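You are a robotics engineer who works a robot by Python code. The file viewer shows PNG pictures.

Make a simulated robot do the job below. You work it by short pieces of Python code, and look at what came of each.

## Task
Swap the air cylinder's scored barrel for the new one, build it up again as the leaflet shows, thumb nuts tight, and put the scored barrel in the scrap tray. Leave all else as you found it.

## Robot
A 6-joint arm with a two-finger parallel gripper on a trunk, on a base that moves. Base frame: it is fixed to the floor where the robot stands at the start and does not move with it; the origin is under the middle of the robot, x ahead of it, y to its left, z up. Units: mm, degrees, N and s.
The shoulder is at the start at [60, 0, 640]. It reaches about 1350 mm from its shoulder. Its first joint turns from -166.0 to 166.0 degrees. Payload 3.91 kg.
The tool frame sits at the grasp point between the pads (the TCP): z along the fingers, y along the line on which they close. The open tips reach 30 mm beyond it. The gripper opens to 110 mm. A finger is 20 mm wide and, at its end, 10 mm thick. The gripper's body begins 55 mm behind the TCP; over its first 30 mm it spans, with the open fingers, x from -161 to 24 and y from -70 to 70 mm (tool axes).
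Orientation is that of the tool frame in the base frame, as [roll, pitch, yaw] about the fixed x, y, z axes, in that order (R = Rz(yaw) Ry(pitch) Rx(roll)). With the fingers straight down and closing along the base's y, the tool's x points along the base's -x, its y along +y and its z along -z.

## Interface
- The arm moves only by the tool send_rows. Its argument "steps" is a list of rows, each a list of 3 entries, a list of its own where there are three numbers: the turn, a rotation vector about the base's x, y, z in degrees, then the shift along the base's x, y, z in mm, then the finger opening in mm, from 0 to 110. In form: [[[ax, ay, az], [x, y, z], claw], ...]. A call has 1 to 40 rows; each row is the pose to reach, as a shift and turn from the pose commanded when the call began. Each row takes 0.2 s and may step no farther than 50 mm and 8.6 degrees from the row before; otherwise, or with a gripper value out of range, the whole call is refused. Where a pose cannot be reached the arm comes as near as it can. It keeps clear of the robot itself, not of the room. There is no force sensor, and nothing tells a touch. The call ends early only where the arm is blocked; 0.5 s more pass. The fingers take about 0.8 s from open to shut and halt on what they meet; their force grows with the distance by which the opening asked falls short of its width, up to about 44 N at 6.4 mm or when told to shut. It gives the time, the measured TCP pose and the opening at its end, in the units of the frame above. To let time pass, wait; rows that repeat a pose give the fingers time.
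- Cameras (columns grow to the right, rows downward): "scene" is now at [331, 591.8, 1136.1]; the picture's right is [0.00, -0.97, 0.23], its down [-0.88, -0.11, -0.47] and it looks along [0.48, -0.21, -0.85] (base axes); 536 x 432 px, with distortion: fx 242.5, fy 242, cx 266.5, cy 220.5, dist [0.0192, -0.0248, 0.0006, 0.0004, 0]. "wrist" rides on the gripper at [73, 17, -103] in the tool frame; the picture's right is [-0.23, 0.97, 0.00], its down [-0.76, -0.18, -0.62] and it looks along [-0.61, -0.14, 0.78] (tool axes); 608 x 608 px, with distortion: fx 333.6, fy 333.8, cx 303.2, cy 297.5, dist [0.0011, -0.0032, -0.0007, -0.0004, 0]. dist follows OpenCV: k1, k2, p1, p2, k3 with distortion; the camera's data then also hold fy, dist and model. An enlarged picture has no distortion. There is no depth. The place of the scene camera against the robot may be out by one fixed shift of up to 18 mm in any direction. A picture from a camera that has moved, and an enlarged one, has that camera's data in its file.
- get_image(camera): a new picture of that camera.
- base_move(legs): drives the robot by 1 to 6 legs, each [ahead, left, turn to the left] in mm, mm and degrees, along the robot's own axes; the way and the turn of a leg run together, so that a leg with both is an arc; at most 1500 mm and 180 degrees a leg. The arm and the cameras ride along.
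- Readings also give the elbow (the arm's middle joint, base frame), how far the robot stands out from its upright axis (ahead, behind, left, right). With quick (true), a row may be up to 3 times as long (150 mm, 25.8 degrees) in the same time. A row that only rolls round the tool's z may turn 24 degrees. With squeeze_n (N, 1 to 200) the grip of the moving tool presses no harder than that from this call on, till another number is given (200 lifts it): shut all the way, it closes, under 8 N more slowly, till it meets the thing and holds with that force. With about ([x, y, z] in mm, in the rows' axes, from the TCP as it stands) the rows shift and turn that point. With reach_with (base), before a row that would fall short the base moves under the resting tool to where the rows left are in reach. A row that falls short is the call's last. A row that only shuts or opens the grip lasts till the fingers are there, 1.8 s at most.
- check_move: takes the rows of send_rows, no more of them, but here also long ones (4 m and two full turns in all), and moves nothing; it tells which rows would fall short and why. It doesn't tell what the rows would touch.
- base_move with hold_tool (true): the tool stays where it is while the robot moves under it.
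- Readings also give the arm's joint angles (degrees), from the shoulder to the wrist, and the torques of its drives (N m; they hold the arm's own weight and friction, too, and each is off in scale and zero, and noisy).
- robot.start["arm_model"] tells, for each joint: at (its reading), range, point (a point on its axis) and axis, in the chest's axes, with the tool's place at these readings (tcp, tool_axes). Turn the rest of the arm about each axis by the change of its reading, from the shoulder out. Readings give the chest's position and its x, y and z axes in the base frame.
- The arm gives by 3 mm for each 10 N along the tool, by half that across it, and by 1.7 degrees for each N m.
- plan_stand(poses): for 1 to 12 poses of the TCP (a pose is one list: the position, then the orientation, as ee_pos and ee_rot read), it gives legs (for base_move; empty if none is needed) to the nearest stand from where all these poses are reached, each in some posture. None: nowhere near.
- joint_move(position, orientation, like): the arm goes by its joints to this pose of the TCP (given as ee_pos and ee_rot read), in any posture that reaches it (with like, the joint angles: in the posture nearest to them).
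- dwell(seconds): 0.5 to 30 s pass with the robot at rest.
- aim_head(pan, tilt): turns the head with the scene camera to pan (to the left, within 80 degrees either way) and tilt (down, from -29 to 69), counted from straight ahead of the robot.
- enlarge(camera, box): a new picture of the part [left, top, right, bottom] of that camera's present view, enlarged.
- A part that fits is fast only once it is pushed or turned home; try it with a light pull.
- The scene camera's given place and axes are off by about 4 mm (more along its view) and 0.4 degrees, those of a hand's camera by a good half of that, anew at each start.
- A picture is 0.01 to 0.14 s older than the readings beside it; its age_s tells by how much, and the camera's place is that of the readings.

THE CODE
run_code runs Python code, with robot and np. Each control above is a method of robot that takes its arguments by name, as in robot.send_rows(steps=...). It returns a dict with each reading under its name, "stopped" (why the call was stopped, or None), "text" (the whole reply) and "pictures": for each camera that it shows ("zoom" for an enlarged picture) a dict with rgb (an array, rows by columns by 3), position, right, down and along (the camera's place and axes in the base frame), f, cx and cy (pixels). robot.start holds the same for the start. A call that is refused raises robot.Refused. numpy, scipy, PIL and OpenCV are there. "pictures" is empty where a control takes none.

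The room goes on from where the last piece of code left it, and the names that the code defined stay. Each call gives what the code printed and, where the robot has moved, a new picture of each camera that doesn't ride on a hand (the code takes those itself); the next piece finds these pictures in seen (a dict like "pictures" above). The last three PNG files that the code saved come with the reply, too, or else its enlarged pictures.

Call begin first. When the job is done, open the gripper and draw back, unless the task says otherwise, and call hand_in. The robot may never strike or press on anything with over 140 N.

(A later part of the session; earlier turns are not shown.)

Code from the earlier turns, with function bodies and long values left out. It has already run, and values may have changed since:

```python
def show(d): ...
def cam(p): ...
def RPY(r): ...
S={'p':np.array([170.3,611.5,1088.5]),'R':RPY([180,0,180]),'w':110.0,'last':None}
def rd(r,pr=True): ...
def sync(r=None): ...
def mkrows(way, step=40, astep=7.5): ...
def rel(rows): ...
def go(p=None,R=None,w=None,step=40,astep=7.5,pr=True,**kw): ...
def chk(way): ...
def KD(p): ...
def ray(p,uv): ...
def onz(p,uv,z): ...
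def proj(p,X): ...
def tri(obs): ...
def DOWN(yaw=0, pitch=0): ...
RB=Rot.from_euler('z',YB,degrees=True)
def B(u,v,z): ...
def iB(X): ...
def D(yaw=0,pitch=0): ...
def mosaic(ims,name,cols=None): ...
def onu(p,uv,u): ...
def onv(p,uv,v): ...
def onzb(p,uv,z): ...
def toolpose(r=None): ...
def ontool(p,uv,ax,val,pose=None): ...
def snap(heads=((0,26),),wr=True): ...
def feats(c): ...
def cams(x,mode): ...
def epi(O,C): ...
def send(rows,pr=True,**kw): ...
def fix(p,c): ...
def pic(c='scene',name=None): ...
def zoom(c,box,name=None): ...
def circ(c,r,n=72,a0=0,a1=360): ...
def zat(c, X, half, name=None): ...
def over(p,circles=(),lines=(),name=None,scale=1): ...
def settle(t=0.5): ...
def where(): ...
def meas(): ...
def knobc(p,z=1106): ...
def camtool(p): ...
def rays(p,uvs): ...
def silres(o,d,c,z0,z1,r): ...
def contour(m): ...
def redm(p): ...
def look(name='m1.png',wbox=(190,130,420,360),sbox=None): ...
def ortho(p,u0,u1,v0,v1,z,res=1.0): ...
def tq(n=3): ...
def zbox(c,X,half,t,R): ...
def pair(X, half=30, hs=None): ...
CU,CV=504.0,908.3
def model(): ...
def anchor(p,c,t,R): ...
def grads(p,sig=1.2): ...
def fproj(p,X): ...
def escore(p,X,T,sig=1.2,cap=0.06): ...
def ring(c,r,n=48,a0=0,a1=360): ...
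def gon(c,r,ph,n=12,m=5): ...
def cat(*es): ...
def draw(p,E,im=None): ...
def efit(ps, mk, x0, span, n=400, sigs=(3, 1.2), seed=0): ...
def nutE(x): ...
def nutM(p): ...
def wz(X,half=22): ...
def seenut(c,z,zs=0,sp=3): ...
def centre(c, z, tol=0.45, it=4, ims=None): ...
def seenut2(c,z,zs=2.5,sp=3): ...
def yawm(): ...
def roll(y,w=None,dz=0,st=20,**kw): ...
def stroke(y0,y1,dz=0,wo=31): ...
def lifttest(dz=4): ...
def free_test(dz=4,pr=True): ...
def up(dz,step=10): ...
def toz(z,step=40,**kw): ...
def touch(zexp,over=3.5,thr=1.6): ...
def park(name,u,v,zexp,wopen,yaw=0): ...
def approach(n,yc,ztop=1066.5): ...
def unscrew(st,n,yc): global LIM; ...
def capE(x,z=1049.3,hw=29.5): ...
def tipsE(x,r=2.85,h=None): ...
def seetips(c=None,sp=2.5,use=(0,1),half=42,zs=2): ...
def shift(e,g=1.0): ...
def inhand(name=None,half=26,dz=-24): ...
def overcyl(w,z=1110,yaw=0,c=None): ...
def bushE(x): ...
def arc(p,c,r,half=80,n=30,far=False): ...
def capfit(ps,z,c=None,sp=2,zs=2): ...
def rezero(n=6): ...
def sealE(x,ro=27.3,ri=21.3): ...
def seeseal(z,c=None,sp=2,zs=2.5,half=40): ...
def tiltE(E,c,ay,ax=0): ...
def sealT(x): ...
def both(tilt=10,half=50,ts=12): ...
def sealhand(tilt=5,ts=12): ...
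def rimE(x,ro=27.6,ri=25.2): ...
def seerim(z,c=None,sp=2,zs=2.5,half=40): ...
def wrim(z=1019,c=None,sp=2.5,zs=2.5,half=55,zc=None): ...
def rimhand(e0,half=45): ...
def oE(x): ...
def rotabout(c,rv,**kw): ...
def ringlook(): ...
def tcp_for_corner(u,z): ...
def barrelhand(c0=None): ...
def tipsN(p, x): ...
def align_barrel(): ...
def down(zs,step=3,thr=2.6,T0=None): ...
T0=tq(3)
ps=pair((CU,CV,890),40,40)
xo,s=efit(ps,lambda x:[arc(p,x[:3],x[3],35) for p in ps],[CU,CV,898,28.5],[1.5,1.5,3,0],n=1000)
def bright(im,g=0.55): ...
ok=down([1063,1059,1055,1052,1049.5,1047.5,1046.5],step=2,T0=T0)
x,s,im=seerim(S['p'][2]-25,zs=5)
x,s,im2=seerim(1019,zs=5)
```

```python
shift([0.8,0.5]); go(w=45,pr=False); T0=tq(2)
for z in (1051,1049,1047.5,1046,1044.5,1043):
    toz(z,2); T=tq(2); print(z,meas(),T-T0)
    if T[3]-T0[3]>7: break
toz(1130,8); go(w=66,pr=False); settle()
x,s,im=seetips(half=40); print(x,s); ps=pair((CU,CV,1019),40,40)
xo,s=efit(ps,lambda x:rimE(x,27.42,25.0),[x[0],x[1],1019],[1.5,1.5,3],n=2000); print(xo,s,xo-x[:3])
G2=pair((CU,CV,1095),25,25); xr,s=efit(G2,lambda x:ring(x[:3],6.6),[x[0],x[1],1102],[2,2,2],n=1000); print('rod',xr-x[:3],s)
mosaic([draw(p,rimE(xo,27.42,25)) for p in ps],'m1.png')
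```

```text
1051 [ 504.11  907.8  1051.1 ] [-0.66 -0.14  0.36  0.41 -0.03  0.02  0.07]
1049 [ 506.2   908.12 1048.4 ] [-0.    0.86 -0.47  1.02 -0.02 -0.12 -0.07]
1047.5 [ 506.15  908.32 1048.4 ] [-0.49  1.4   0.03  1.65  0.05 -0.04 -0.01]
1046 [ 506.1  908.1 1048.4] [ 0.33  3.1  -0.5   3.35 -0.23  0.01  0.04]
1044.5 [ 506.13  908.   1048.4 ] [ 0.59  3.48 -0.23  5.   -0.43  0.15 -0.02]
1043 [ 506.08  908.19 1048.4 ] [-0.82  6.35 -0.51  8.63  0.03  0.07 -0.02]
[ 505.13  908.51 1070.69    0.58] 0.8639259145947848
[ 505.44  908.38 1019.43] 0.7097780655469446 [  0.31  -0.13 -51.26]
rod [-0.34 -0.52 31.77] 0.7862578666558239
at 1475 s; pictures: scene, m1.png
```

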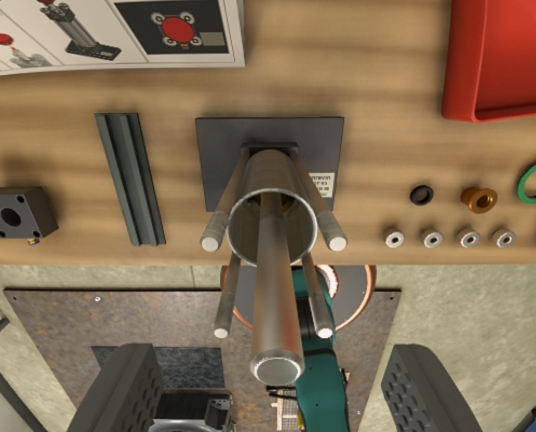

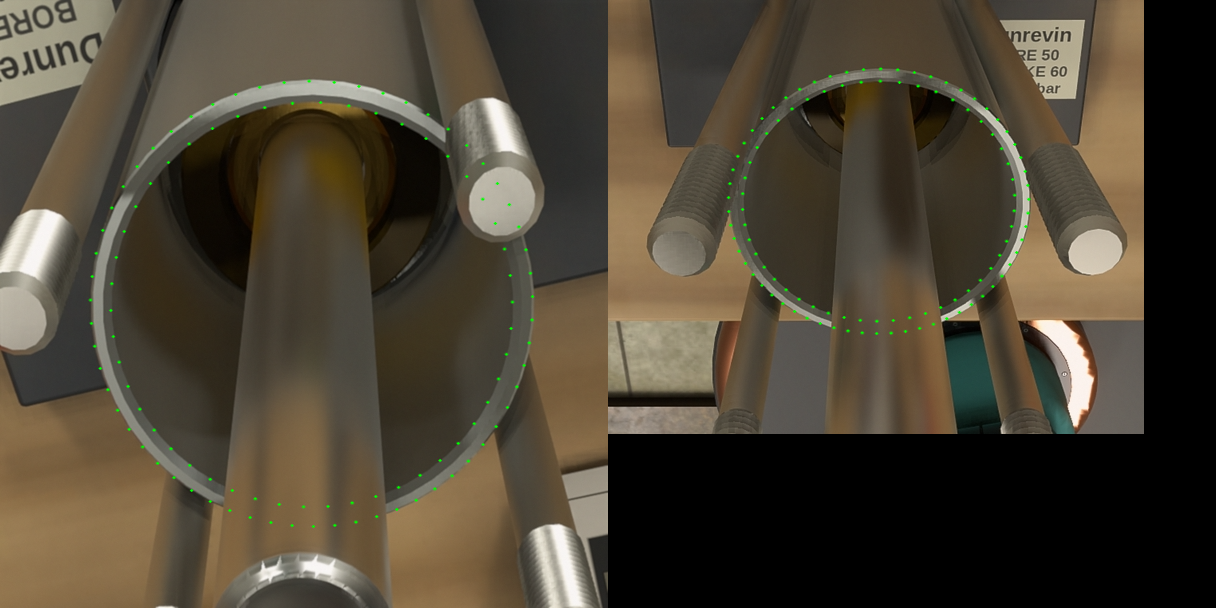

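```python
toz(1160); go(B(488.5,570,1160),D(0.5),w=68,pr=False); toz(910,25); settle()
x,s,im=seeseal(858,sp=3.5,zs=3); e=x-iB(S['p']); print(e,s); shift(e,0.8)
toz(x[2]+23.8,5); settle()
for i in range(4):
    x,s,im=seeseal(S['p'][2]-24); e=x-iB(S['p']); print(e,s)
    if np.linalg.norm(e[:2])<0.6 and abs(e[2]+23.7)<0.8: break
    go(S['p']+RB.apply(0.7*(e+[0,0,23.7])),pr=False); settle()
go(w=0,pr=False,squeeze_n=30); settle(); where(); up(15,3); settle(); xs,im=sealhand(0,5); mosaic(im,'m1.png')
```

```text
[ -0.45   1.53 -50.91] 0.8420789485035374
[ -0.1    0.15 -24.79] 0.765658591448139
[  0.05  -0.22 -23.55] 0.7567731699530824
at [488.46 570.14 881.3 ] ang [0.  0.3 0.3] cmd [488.07 571.33 882.12] w 56.7 t 1487.4
897.1 seal [  0.18   0.02 -24.1   -2.26] 0.75
at 1489 s; pictures: scene, m1.png
```

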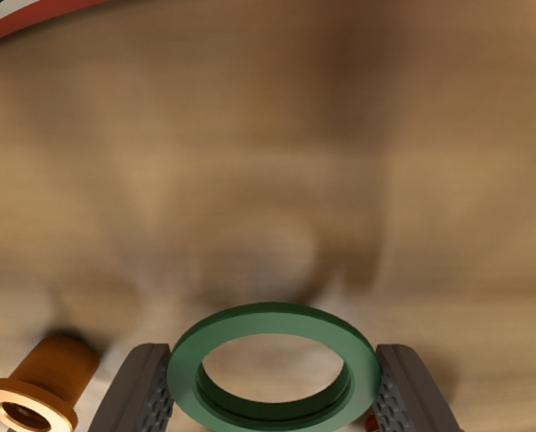

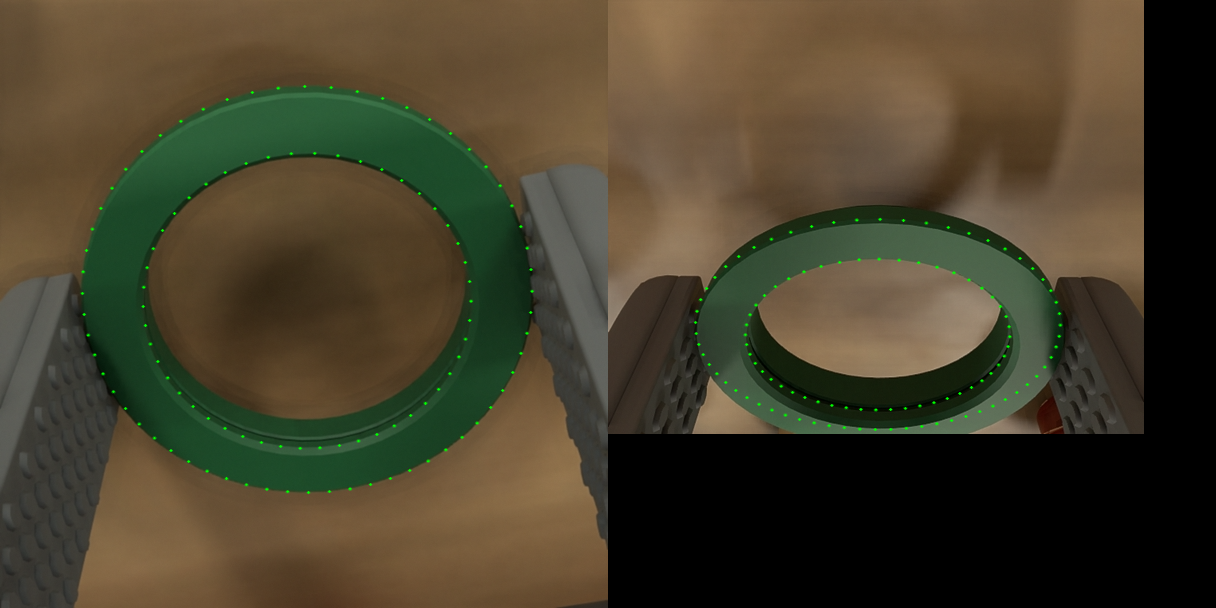

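```python
toz(1155,15); go(B(CU+0.5,CV,1155),step=14,pr=False); settle(); xs,im=sealhand(0,4)
SZ=xs[2]-S['p'][2]; toz(1102,5); settle()
def both(tilt=0,half=50,ts=4):
    c=iB(S['p']); ps=pair((c[0],c[1],c[2]-22),half,half+8)
    xs,s1=efit(ps,sealT,[c[0]+.2,c[1],c[2]+SZ,tilt],[1,.6,1.5,ts],n=1500)
    xt,s2=efit(ps,lambda x:[tipsN(p,x) for p in ps],[c[0],c[1],1070,.5],[2.5,2.5,2,0],n=2000)
    print(round(c[2],1),'seal',xs-np.r_[c,0],round(s1,2),'tips-seal',xt[:2]-xs[:2],round(xt[2],1),round(s2,2))
    return xs,xt,[draw(p,cat(sealT(xs),tipsN(p,xt))) for p in ps]
for i in range(5):
    xs,xt,im=both(); e=xt[:2]-xs[:2]
    if np.linalg.norm(e)<0.4 or i==4: break
    shift(e,0.75)
mosaic(im,'m1.png')
```

```text
1155.0 seal [  0.24  -0.07 -24.33  -2.66] 0.73
1102.0 seal [ -0.11   0.01 -22.82   0.15] 0.72 tips-seal [0.02 1.09] 1072.2 0.91
1102.0 seal [ -0.01   0.01 -23.02   0.82] 0.71 tips-seal [-0.14 -0.27] 1071.3 0.92
at 1505 s; pictures: scene, m1.png
```

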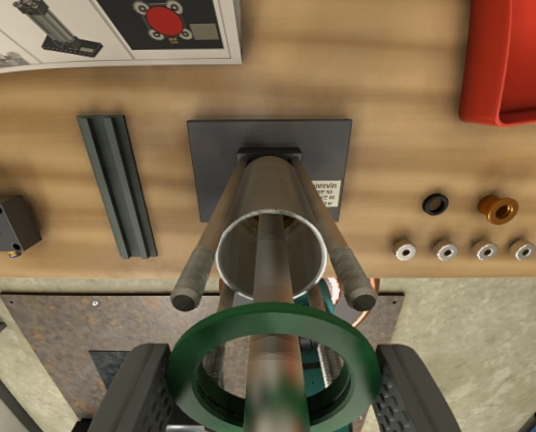

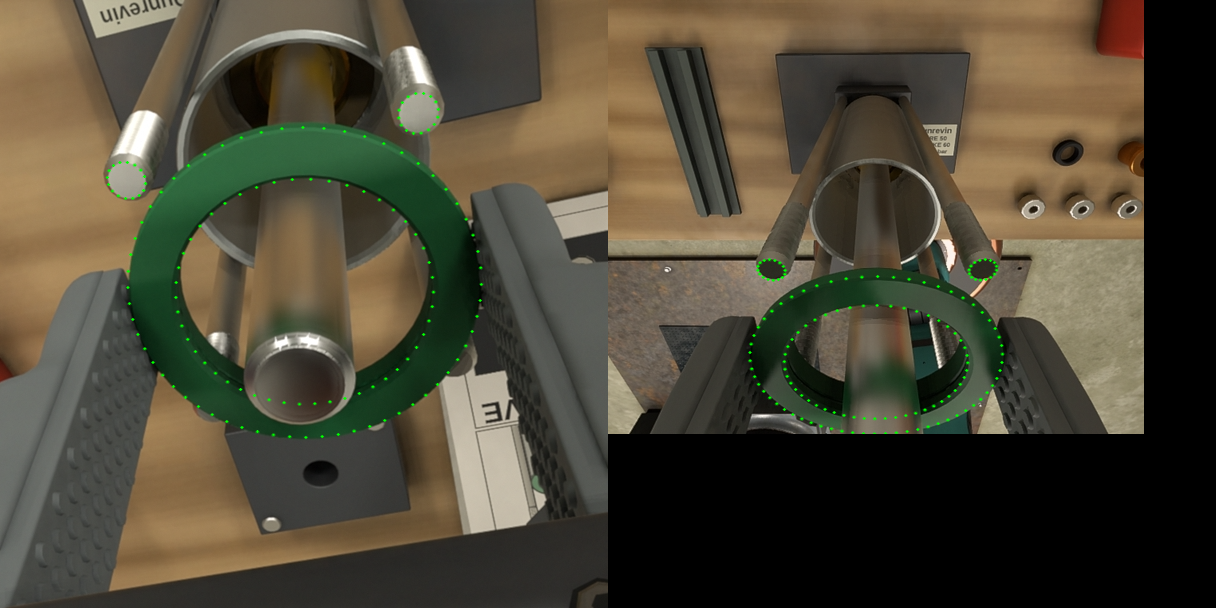

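```python
SZ=-23.1; tl=0; T0=tq(2)
for z in (1097,1094,1091,1086,1080,1074,1068):
    toz(z,1.5); T=tq(1); xs,xt,im=both(tl,ts=8); tl=xs[3]; e=xt[:2]-xs[:2]; print('    dT',T-T0)
    if abs(tl)>12 or T[3]-T0[3]>3.5 or abs(xs[2]-S['p'][2]-SZ)>2: print('check'); break
    if 0.5<np.linalg.norm(e)<1.6 and z>1078: shift(e,0.5)
mosaic(im,'m1.png')
```

```text
1097.0 seal [ -0.02   0.07 -22.85   0.33] 0.7 tips-seal [-0.29 -0.39] 1070.7 0.92
    dT [-0.07  0.2  -0.36 -0.54 -0.07 -0.02  0.01]
1094.0 seal [ -0.     0.01 -22.99   0.61] 0.72 tips-seal [-0.2  -0.63] 1069.3 0.91
    dT [-0.24  0.88 -0.38  1.37  0.07 -0.17 -0.07]
1091.0 seal [ -0.09   0.07 -22.98   0.81] 0.69 tips-seal [ 0.21 -0.29] 1069.8 0.9
    dT [ 0.38 -1.27  0.08 -0.15 -0.12 -0.01 -0.04]
1086.0 seal [ -0.04   0.01 -23.     0.65] 0.68 tips-seal [-0.17  0.07] 1069.8 0.87
    dT [ 0.88  0.12 -1.25  0.44  0.1   0.05  0.07]
1080.0 seal [  0.12  -0.02 -23.33  -0.11] 0.68 tips-seal [-0.04  0.04] 1070.4 0.8
    dT [ 0.55 -0.45 -0.82 -0.11 -0.01 -0.01  0.02]
1074.0 seal [ -0.04   0.07 -23.03   0.65] 0.68 tips-seal [-0.08 -0.22] 1070.0 0.8
    dT [ 0.05 -0.02 -0.8   0.82  0.14  0.03  0.07]
1068.0 seal [ -0.2    0.04 -22.78   0.21] 0.65 tips-seal [-0.19 -0.07] 1069.3 0.4
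    dT [-0.1  -0.46 -0.35  0.18 -0.1  -0.07 -0.15]
at 1518 s; pictures: scene, m1.png
```

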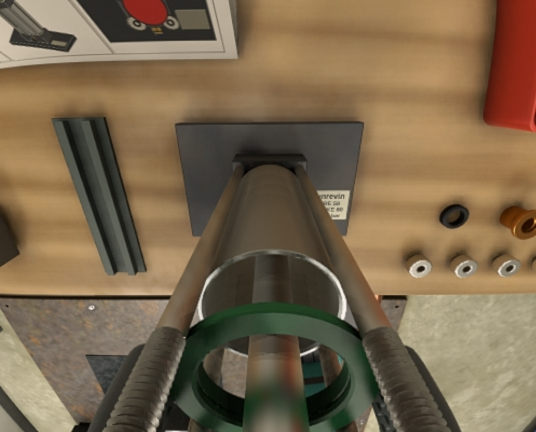

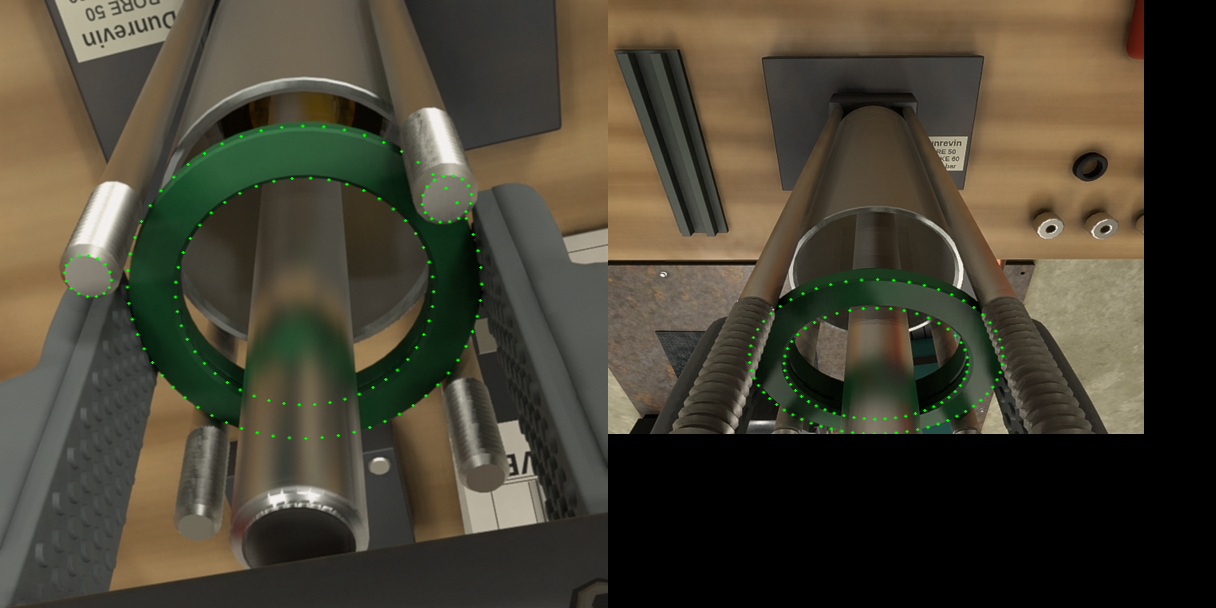

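```python
ok=down([1060,1054,1051,1049,1047.5,1046.3],step=1.5,thr=2.0,T0=T0)
xs,im=sealhand(0,6)
go(w=61,pr=False,squeeze_n=200); go(w=66,pr=False); settle(); xs,im2=sealhand(0,6); print(xs)
mosaic(im+im2,'m1.png',2)
```

```text
1060 [ 505.23  908.29 1061.2 ] [ 0.33  0.22 -0.49  0.58  0.01 -0.02 -0.09]
1054 [ 505.45  908.24 1055.5 ] [ 0.3   0.27 -0.81  0.19 -0.35 -0.07  0.05]
1051 [ 505.25  909.02 1050.6 ] [ 0.3   0.2  -0.73  0.51  0.04 -0.05 -0.06]
1049 [ 504.6   908.34 1047.8 ] [ 0.03 -0.66 -0.44  0.06 -0.12 -0.1  -0.05]
1047.5 [ 505.57  907.34 1046.9 ] [ 0.28  0.57 -0.37  1.02 -0.3   0.02  0.04]
1046.3 [ 504.16  909.67 1047.6 ] [-0.41 -0.34 -0.66 -0.05  0.03  0.1  -0.01]
1046.3 seal [  0.37  -0.11 -24.35  -3.26] 0.61
1046.3 seal [  0.26   0.29 -25.1   -0.17] 0.61
[ 504.67  909.09 1021.2    -0.17]
at 1530 s; pictures: scene, m1.png
```

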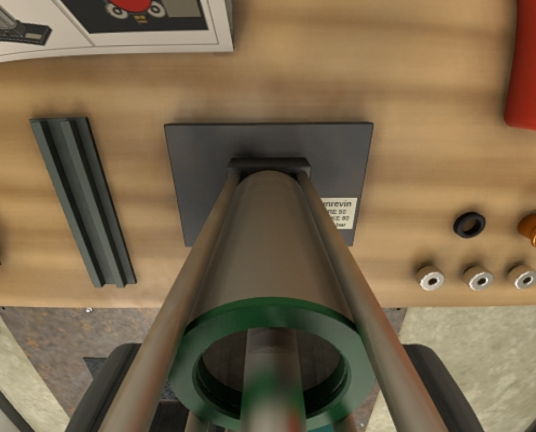

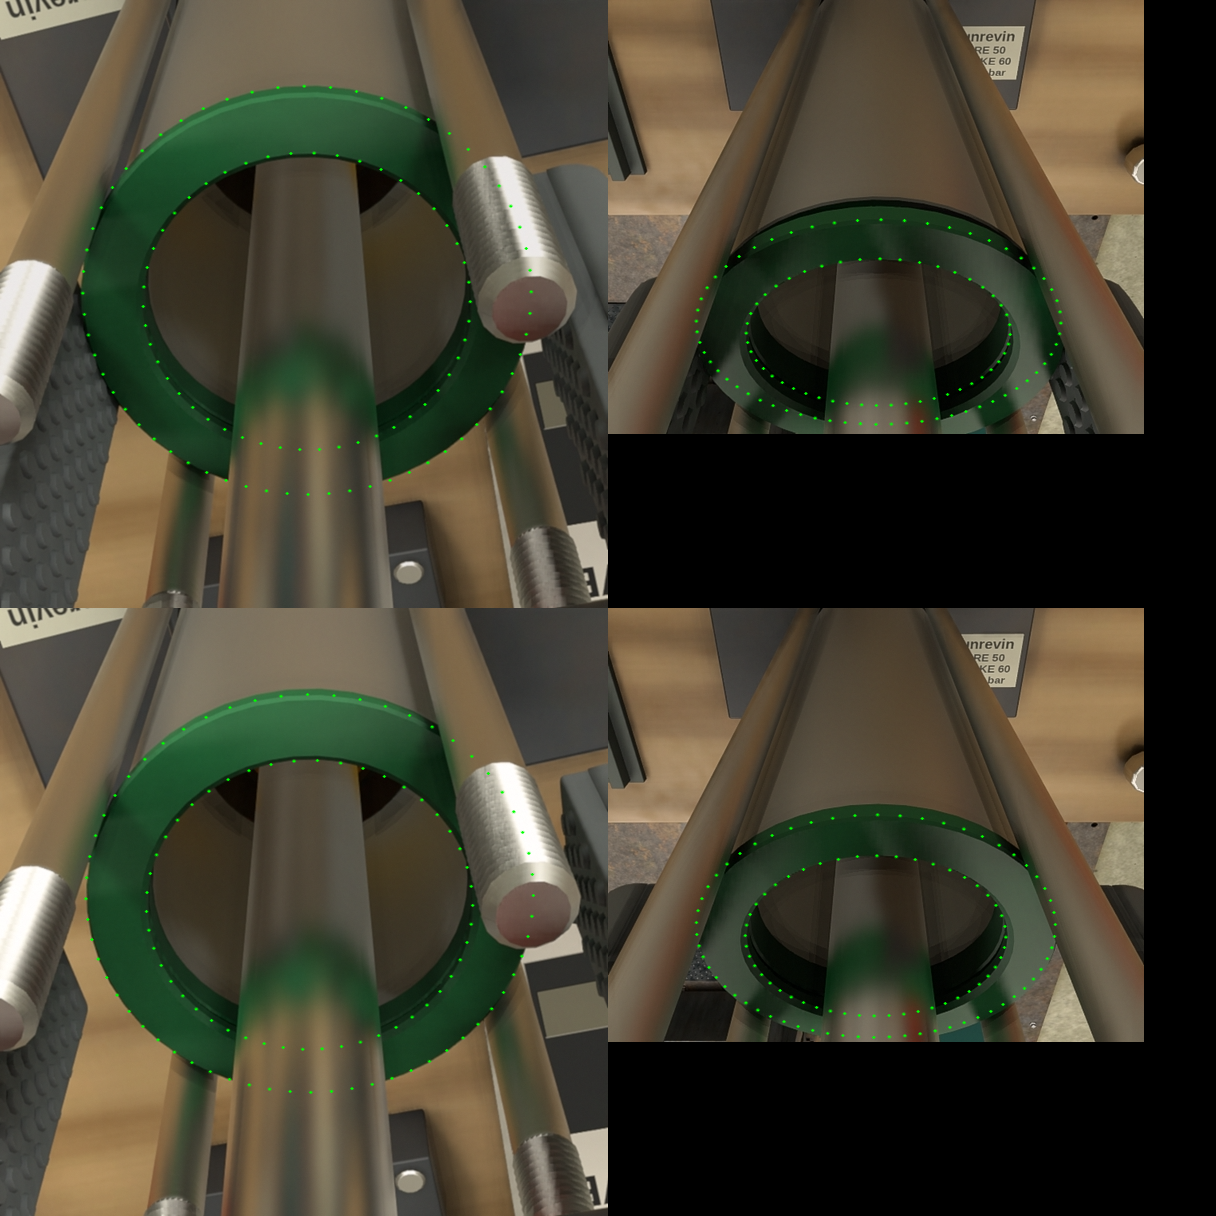

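```python
toz(1058,4); go(w=45,pr=False); T0=tq(2)
for z in (1053,1051,1049.5,1048,1046.5):
    toz(z,2); T=tq(2); print(z,meas(),T-T0)
    if T[3]-T0[3]>5: break
toz(1062,4); go(w=66,pr=False); toz(1140,10); settle()
G=pair((CU,CV,1030),45,45)
xt,s=efit(G,lambda x:tipsE(x,3.0),[CU,CV,1069.5,.5],[2.5,2.5,2,1.2],n=2500); print('tips',xt,s)
xs,s=efit(G,lambda x:sealE(x,28.77,21),[xt[0],xt[1],1021.5],[1,1,3],n=2000); print('seal',xs-xt[:3],s)
ims=[draw(p,sealE(xs,28.77,21)) for p in G]
toz(1160); go(B(449.5,1220,1160),D(0.5),w=76,pr=False); toz(935,20); settle()
a,b=inhand(half=50,dz=-50); x,s,im=capfit((a,b),884,sp=4,zs=3); print(x-np.r_[iB(S['p']),0],s,yawm())
mosaic(ims+im,'m1.png',2)
```

```text
1053 [ 505.52  908.36 1052.1 ] [-2.07  1.53 -0.27 -1.14  0.08  0.01  0.12]
1051 [ 506.13  906.35 1051.9 ] [-0.37  3.1  -0.19  2.43 -0.25 -0.14  0.06]
1049.5 [ 506.06  906.64 1051.9 ] [-0.9   4.99 -0.21  4.52 -0.07 -0.07  0.09]
1048 [ 505.21  906.74 1051.3 ] [-0.67  5.94 -0.43  5.88 -0.3   0.31  0.  ]
tips [ 505.34  908.54 1071.75    0.42] 0.5577629960110675
seal [ -0.09  -0.51 -48.81] 0.6984613696721265
[ -0.02   2.79 -52.46   0.64] 0.8055230523480952 0.3999999999999751
at 1550 s; pictures: scene, m1.png
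```

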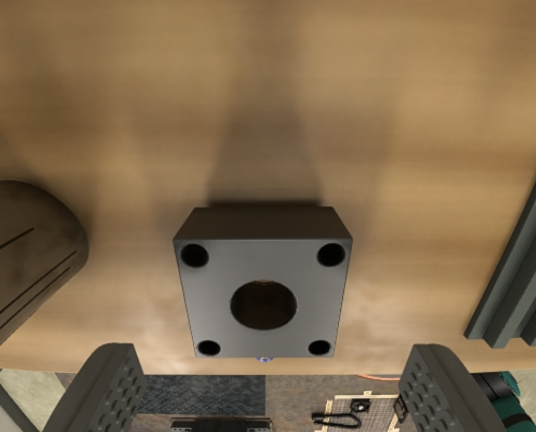

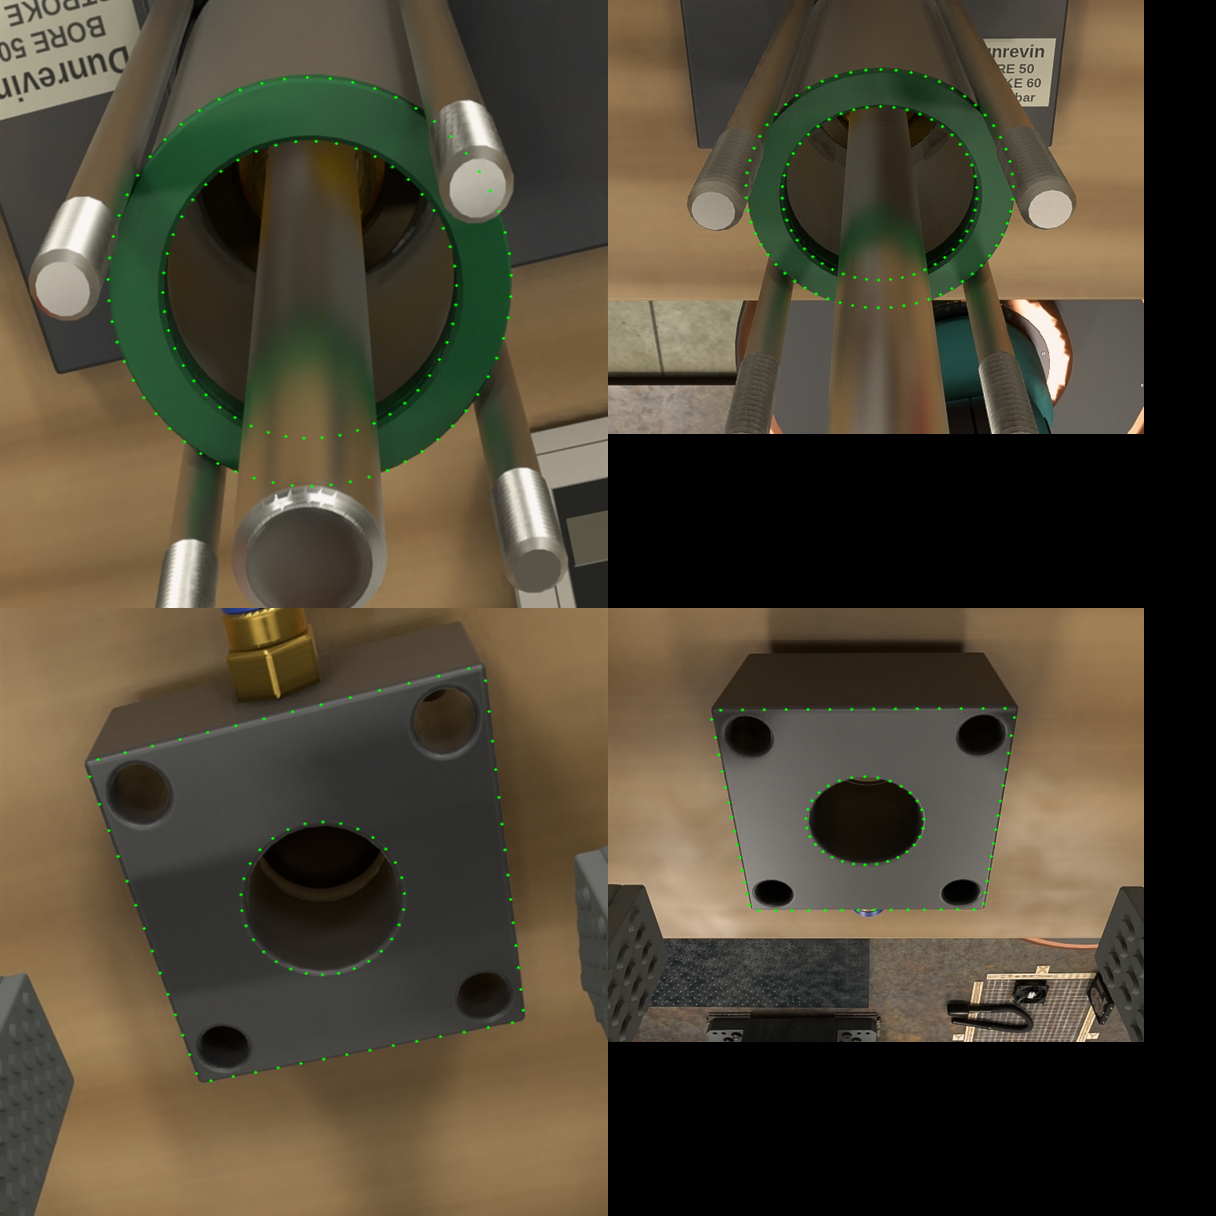

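```python
shift([0,2.0]); zt=x[2]
ok=down([zt+36,zt+24,zt+11],step=5)
assert ok
for i in range(3):
    a,b=inhand(half=48,dz=-14); x,s,im=capfit((a,b),S['p'][2]-11.5,zs=2.5); e=x[:3]-iB(S['p']); print(e,x[3],s,yawm())
    if np.linalg.norm(e[:2])<0.8: break
    shift(e,0.7)
go(w=0,pr=False,squeeze_n=200); settle(); where(); up(20,3); settle()
a,b=inhand(half=48,dz=-14); x,s,im=capfit((a,b),S['p'][2]-11.5,zs=2.5); CH=x[:3]-iB(S['p']); print(CH,x[3],s,yawm())
toz(1175,12); go(B(CU+0.5,CV,1175),step=12,pr=False); settle()
a,b=inhand(half=48,dz=-14); x,s,im2=capfit((a,b),S['p'][2]+CH[2]-1.5,zs=4); CH=x[:3]-iB(S['p']); print(CH,x[3],s,yawm())
mosaic(im+im2,'m1.png',2)
```

```text
918.5 [ 449.86 1221.27  918.  ] [ 0.26 -1.11  0.95 -0.21 -0.1   0.18 -0.06]
906.5 [ 450.   1221.92  907.2 ] [-0.02 -0.74  0.41  0.14  0.05  0.18 -0.04]
893.5 [ 450.1  1222.77  893.1 ] [-0.17 -1.32  0.57 -0.1  -0.03  0.2   0.01]
[-0.96  0.21 -8.29] 0.655286719782357 0.48788755619971463 0.3999999999999751
[ 0.15  0.14 -8.89] 0.6799673834081574 0.49445337318972304 0.3999999999999751
at [ 449.25 1221.22  893.  ] ang [-0.3  0.   0.4] cmd [ 448.83 1222.15  893.54] w 59.6 t 1561.6
[ 0.43  0.11 -9.29] 0.0038014247688491487 0.5041899043982787 0.4000000000000006
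[ 0.22  0.01 -8.84] 0.3311117093752407 0.5170768897469276 0.4000000000000006
at 1576 s; pictures: scene, m1.png
```

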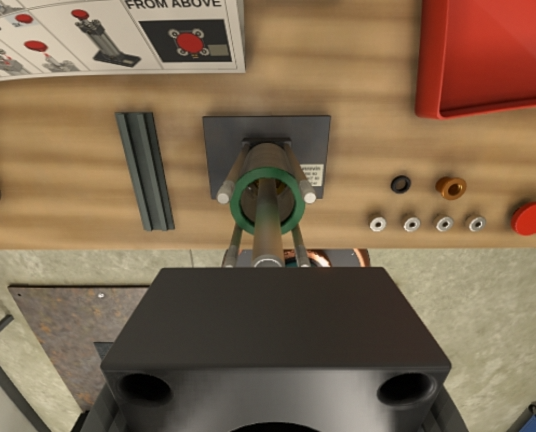

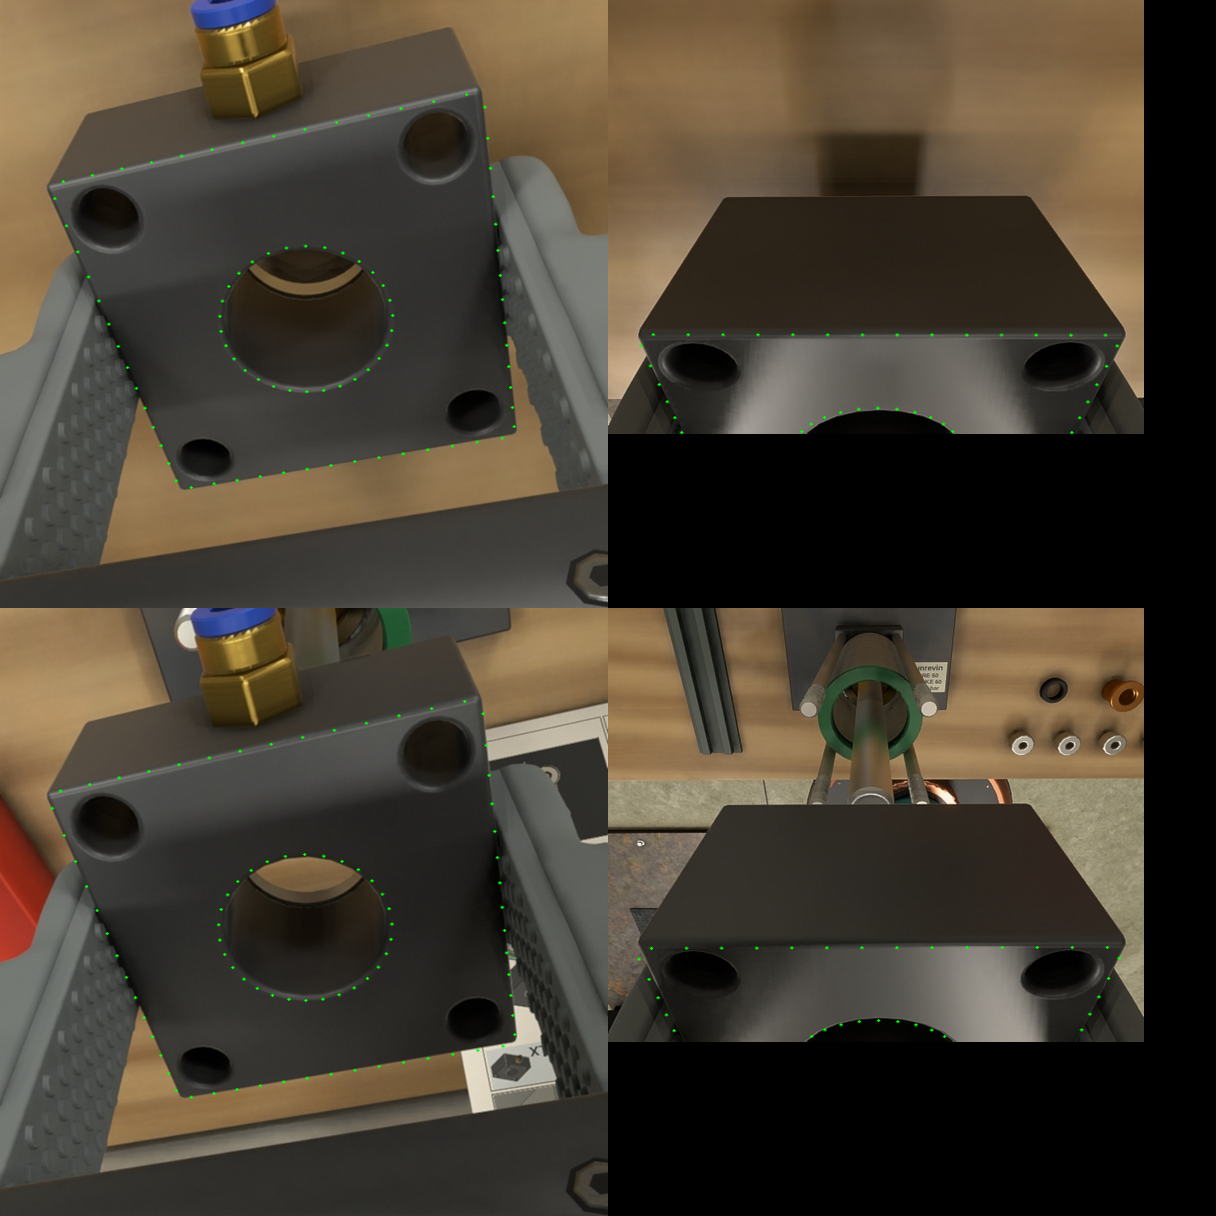

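```python
def see_cyl():
    c=iB(S['p']); ps=pair((CU,CV,1045),42,42)
    def mk(x):
        return [cat(arc(ps[0],(x[0],x[1],x[2]-48.8),28.75,40,20),tipsN(ps[0],x)),cat(arc(ps[1],(x[0],x[1],x[2]-48.8),28.75,40,20),arc(ps[1],(x[0],x[1],x[2]-48.8),21,40,20),tipsN(ps[1],x))]
    x,s=efit(ps,mk,[c[0],c[1],1070.5,.5],[3,3,2.5,0],n=2500); e=x[:2]-c[:2]-np.array([0.25,0.03])
    print(round(c[2],1),'axis',x,round(s,2),'err',e); return e,[draw(p,E) for p,E in zip(ps,mk(x))]
go(R=D(0.6),pr=False); toz(1152,6); settle(); e,im=see_cyl(); shift(e,0.8); e,im=see_cyl()
toz(1124,4); settle()
for i in range(4):
    e,im2=see_cyl()
    if np.linalg.norm(e)<0.45 or i==3: break
    shift(e,0.7)
mosaic(im+im2,'m1.png',2); where()
```

```text
1152.0 axis [ 504.78  909.05 1069.92    0.5 ] 0.82 err [0.03 0.72]
1152.0 axis [ 504.52  908.89 1070.37    0.5 ] 0.8 err [-0.26 -0.02]
1124.0 axis [ 504.15  908.88 1070.76    0.5 ] 0.67 err [-0.62 -0.02]
1124.0 axis [ 503.64  908.74 1070.66    0.5 ] 0.68 err [-0.7  -0.15]
1124.0 axis [ 504.13  909.22 1070.48    0.5 ] 0.65 err [0.28 0.44]
1124.0 axis [ 504.19  909.16 1070.34    0.5 ] 0.66 err [0.14 0.07]
at [ 503.24  908.4  1124.1 ] ang [-0.4  0.1  0.4] cmd [ 503.8   909.06 1124.  ] w 59.6 t 1584.4
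at 1584 s; pictures: scene, m1.png
```

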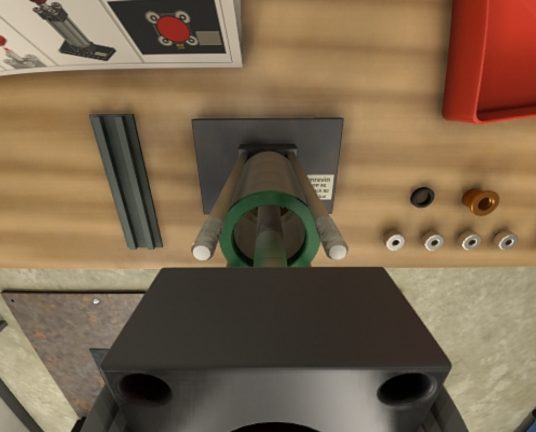

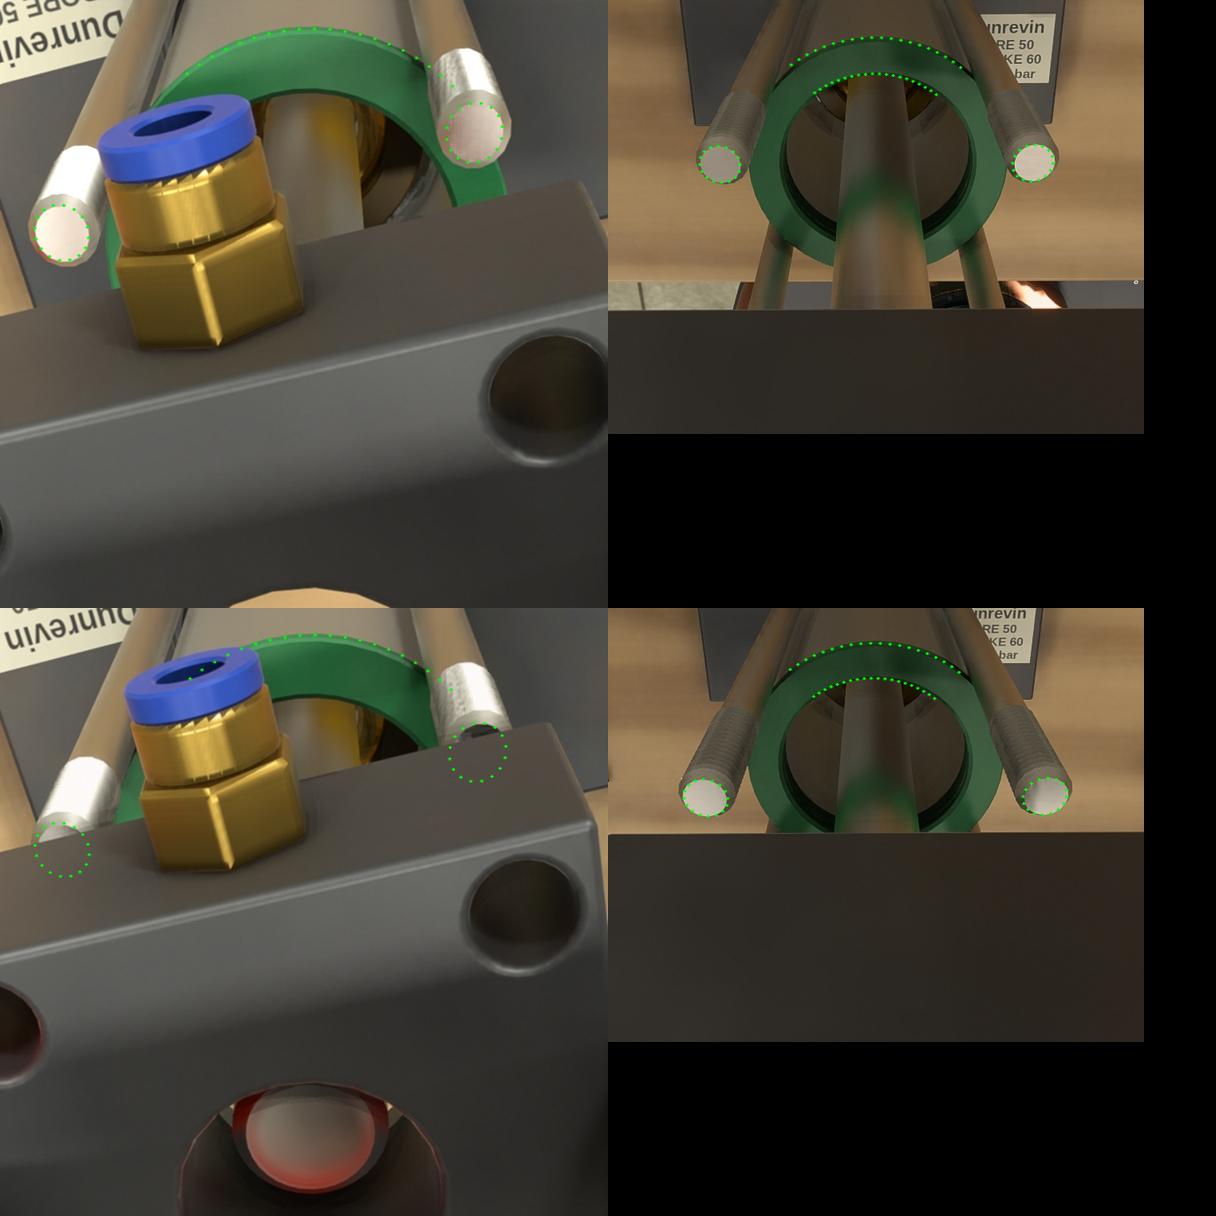

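```python
T0=tq(3)
ok=down([1114,1109,1107,1105,1103,1100,1094,1086,1078,1070,1066,1064,1062,1060.5],step=2,thr=3.2,T0=T0)
a,b=inhand(half=48,dz=-14); x,s,im=capfit((a,b),S['p'][2]-9,zs=3); print(x[:3]-iB(S['p']),x[3],s)
mosaic(im,'m1.png')
```

```text
1114 [ 505.93  908.36 1113.7 ] [-0.1  -0.49  0.6   0.95 -0.03 -0.01 -0.03]
1109 [ 503.94  910.13 1109.1 ] [-0.42 -0.03  0.61  0.26  0.15  0.02  0.12]
1107 [ 505.93  909.19 1107.5 ] [-0.86 -0.19  0.08  0.12  0.22  0.01 -0.05]
1105 [ 504.57  909.67 1104.7 ] [ 0.05 -0.65  0.63  0.16  0.17  0.07  0.08]
1103 [ 504.3   909.09 1103.  ] [-0.09 -0.65  0.67  0.01  0.12 -0.03  0.04]
1100 [ 503.75  908.02 1099.9 ] [ 0.66  0.14  0.39  0.48  0.06 -0.07  0.1 ]
1094 [ 503.94  908.48 1094.8 ] [ 0.42 -0.87  0.51  0.05  0.06  0.03  0.06]
1086 [ 505.78  908.94 1086.8 ] [ 0.51  0.41  0.86  1.09  0.05 -0.28 -0.03]
1078 [ 505.15  908.17 1077.4 ] [-0.17 -0.38  0.68  0.79 -0.18 -0.01  0.1 ]
1070 [ 504.26  908.46 1070.3 ] [ 0.06 -0.82 -0.21  0.62  0.07 -0.07 -0.  ]
1066 [ 503.43  908.04 1066.1 ] [-0.66  0.08  0.24  0.02  0.11  0.04 -0.06]
1064 [ 503.34  908.43 1063.3 ] [-0.01  0.23  1.17  0.3   0.07  0.02 -0.  ]
1062 [ 504.5  907.9 1062.3] [ 0.23  0.24  0.81  0.12 -0.09 -0.01 -0.03]
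1060.5 [ 503.67  908.72 1060.1 ] [ 0.58 -0.21  0.37 -0.01  0.08 -0.03  0.02]
[ 0.07 -0.04 -9.08] 0.2746991399215005 0.4461392844907958
at 1612 s; pictures: scene, m1.png
```

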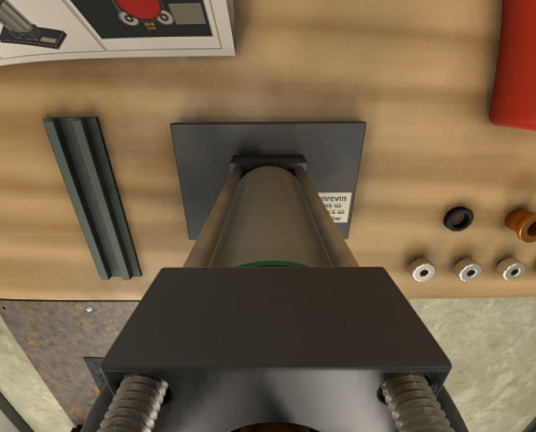

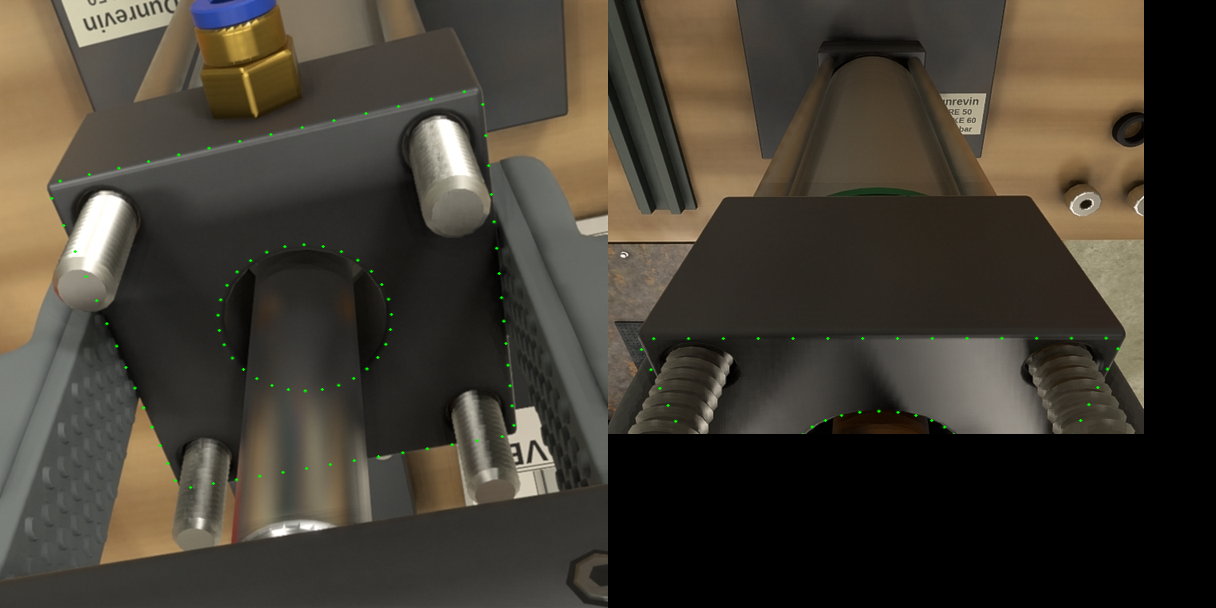

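```python
down([1059,1057.5,1056,1054.5,1053,1051.5],step=2,thr=8,T0=T0)
toz(1057.5,3); go(w=64,pr=False); go(w=72,pr=False); toz(1110,8); settle()
a,b=pair((CU,CV,1055),42,45)
xt,s=efit([a,b],lambda x:tipsE(x,3.0),[CU,CV,1070,.5],[2.5,2.5,2,1],n=2500); print('tips',xt,s)
x2,s=efit([a,b],lambda x:capE(x,x[3],29.64),[xt[0],xt[1],0.5,1049.3],[1.2,1.2,1.5,3],n=1500); print('cap',x2,s,'height rel tips',x2[3]-xt[2],'(was -20.43)')
xr,s=efit([a],lambda x:ring(x[:3],6.63),[xt[0],xt[1],xt[2]+32.3],[2,2,0],n=500); print('rod',xr-xt[:3],s)
mosaic([draw(p,cat(tipsE(xt,3.0),capE(x2,x2[3],29.64))) for p in (a,b)],'m1.png')
```

```text
1059 [ 504.5   907.49 1059.5 ] [ 0.71  0.87  0.43  0.83 -0.17  0.04 -0.07]
1057.5 [ 504.5   907.49 1059.4 ] [ 1.23  3.15  0.15  3.06 -0.49  0.08 -0.03]
1056 [ 504.07  907.58 1059.4 ] [-0.13  3.69  0.76  5.1   0.26  0.56  0.05]
1054.5 [ 504.14  907.7  1059.3 ] [-0.51  5.65 -0.03  5.8   0.14  0.16  0.08]
1053 [ 504.77  907.66 1059.3 ] [ 0.06  8.38 -0.01  8.89 -0.07 -0.36 -0.04]
resistance
tips [ 503.34  908.14 1070.97    0.55] 0.8723334114468313
cap [ 502.92  907.69    0.64 1050.8 ] 0.7309283758154101 height rel tips -20.170062837995147 (was -20.43)
rod [-0.24 -0.58 32.3 ] 0.7988448078623659
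at 1623 s; pictures: scene, m1.png
```

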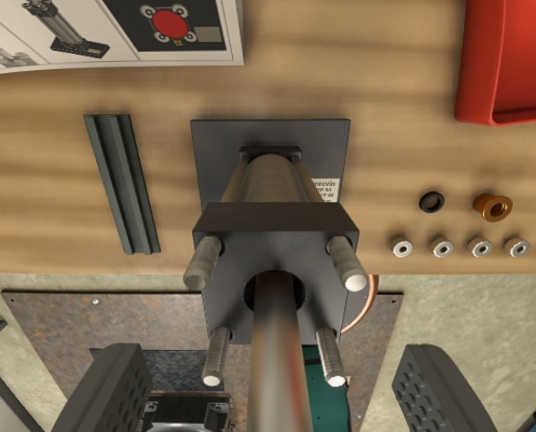

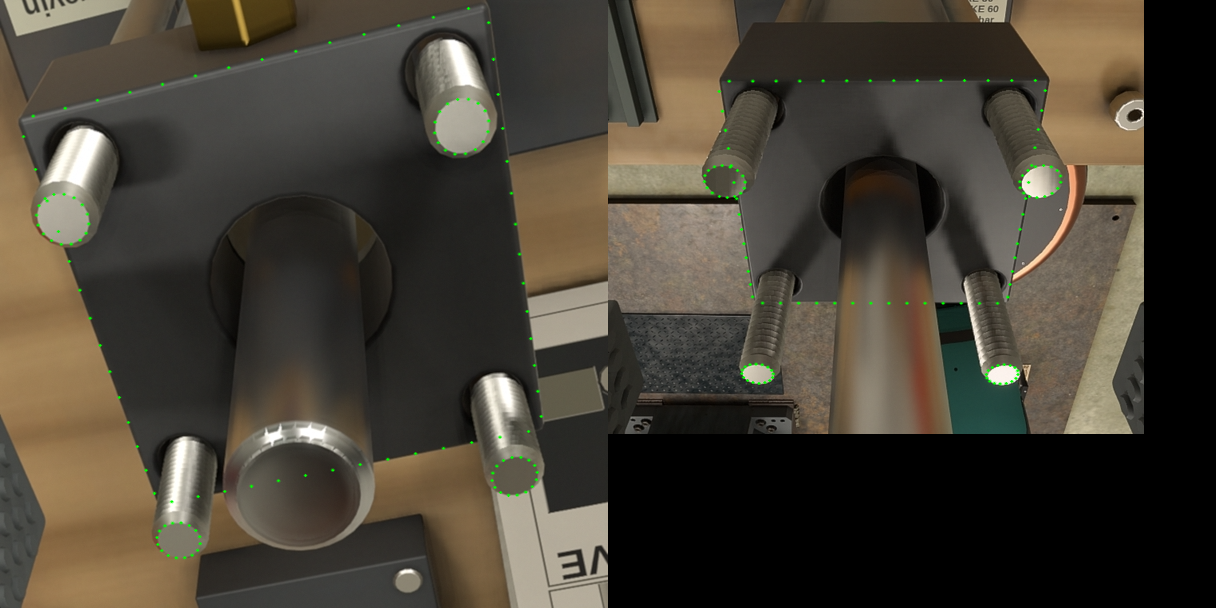

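```python
def seegen(mk,z,sp=2.5,zs=2.5,half=28,c=None,n=1200):
    c=iB(S['p'])[:2] if c is None else c
    ps=pair((c[0],c[1],z),half,half); x,s=efit(ps,mk,[c[0],c[1],z],[sp,sp,zs],n=n)
    E=mk(x); return x,s,[draw(p,E) for p in ps]
def fetch(mk,u,v,ztop,depth,wopen,squeeze,half=28,yaw=0):
    toz(max(1160,S['p'][2])); go(B(u,v,S['p'][2]),D(yaw),w=wopen,pr=False); toz(ztop+48,25); settle()
    x,s,im=seegen(mk,ztop,sp=4,zs=3.5,half=half+4,n=2500); e=x-iB(S['p']); print('hover',e,round(s,2)); assert s>0.4
    shift(e,0.8); toz(x[2]+depth,5); settle()
    for i in range(4):
        x,s,im=seegen(mk,S['p'][2]-depth,half=half); e=x-iB(S['p']); print(e,round(s,2))
        if (np.linalg.norm(e[:2])<0.6 and abs(e[2]+depth)<0.9) or i==3: break
        go(S['p']+RB.apply(0.7*(e+[0,0,depth])),pr=False); settle()
    go(w=0,pr=False,squeeze_n=squeeze); settle(); up(15,3); settle()
    x,s,im=seegen(mk,S['p'][2]-depth,half=half); e=x-iB(S['p']); print('in hand',e,round(s,2),'w',S['last']['width']); return e,im
def bushE2(x): return cat(bushE(x),ring(x,9.4,24))
BH,im=fetch(bushE2,468,651,874,24.3,44,40)
toz(1180,15); go(B(CU,CV+0.5,1180),step=14,pr=False); toz(1162,5); settle()
x,s,im2=seegen(bushE2,S['p'][2]+BH[2]); BH=x-iB(S['p']); print(BH,s)
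ps=pair((CU,CV,1105),28,28); mosaic(im2+[p['rgb'] for p in ps],'m1.png',2)
```

```text
hover [ -0.18   1.73 -48.01] 0.66
[  0.01  -1.09 -24.21] 0.55
[  0.13   0.29 -24.08] 0.55
in hand [  0.38  -0.12 -24.04] 0.6 w 30.8
[  0.2   -0.13 -23.8 ] 0.6087968402387285
at 1648 s; pictures: scene, m1.png
```

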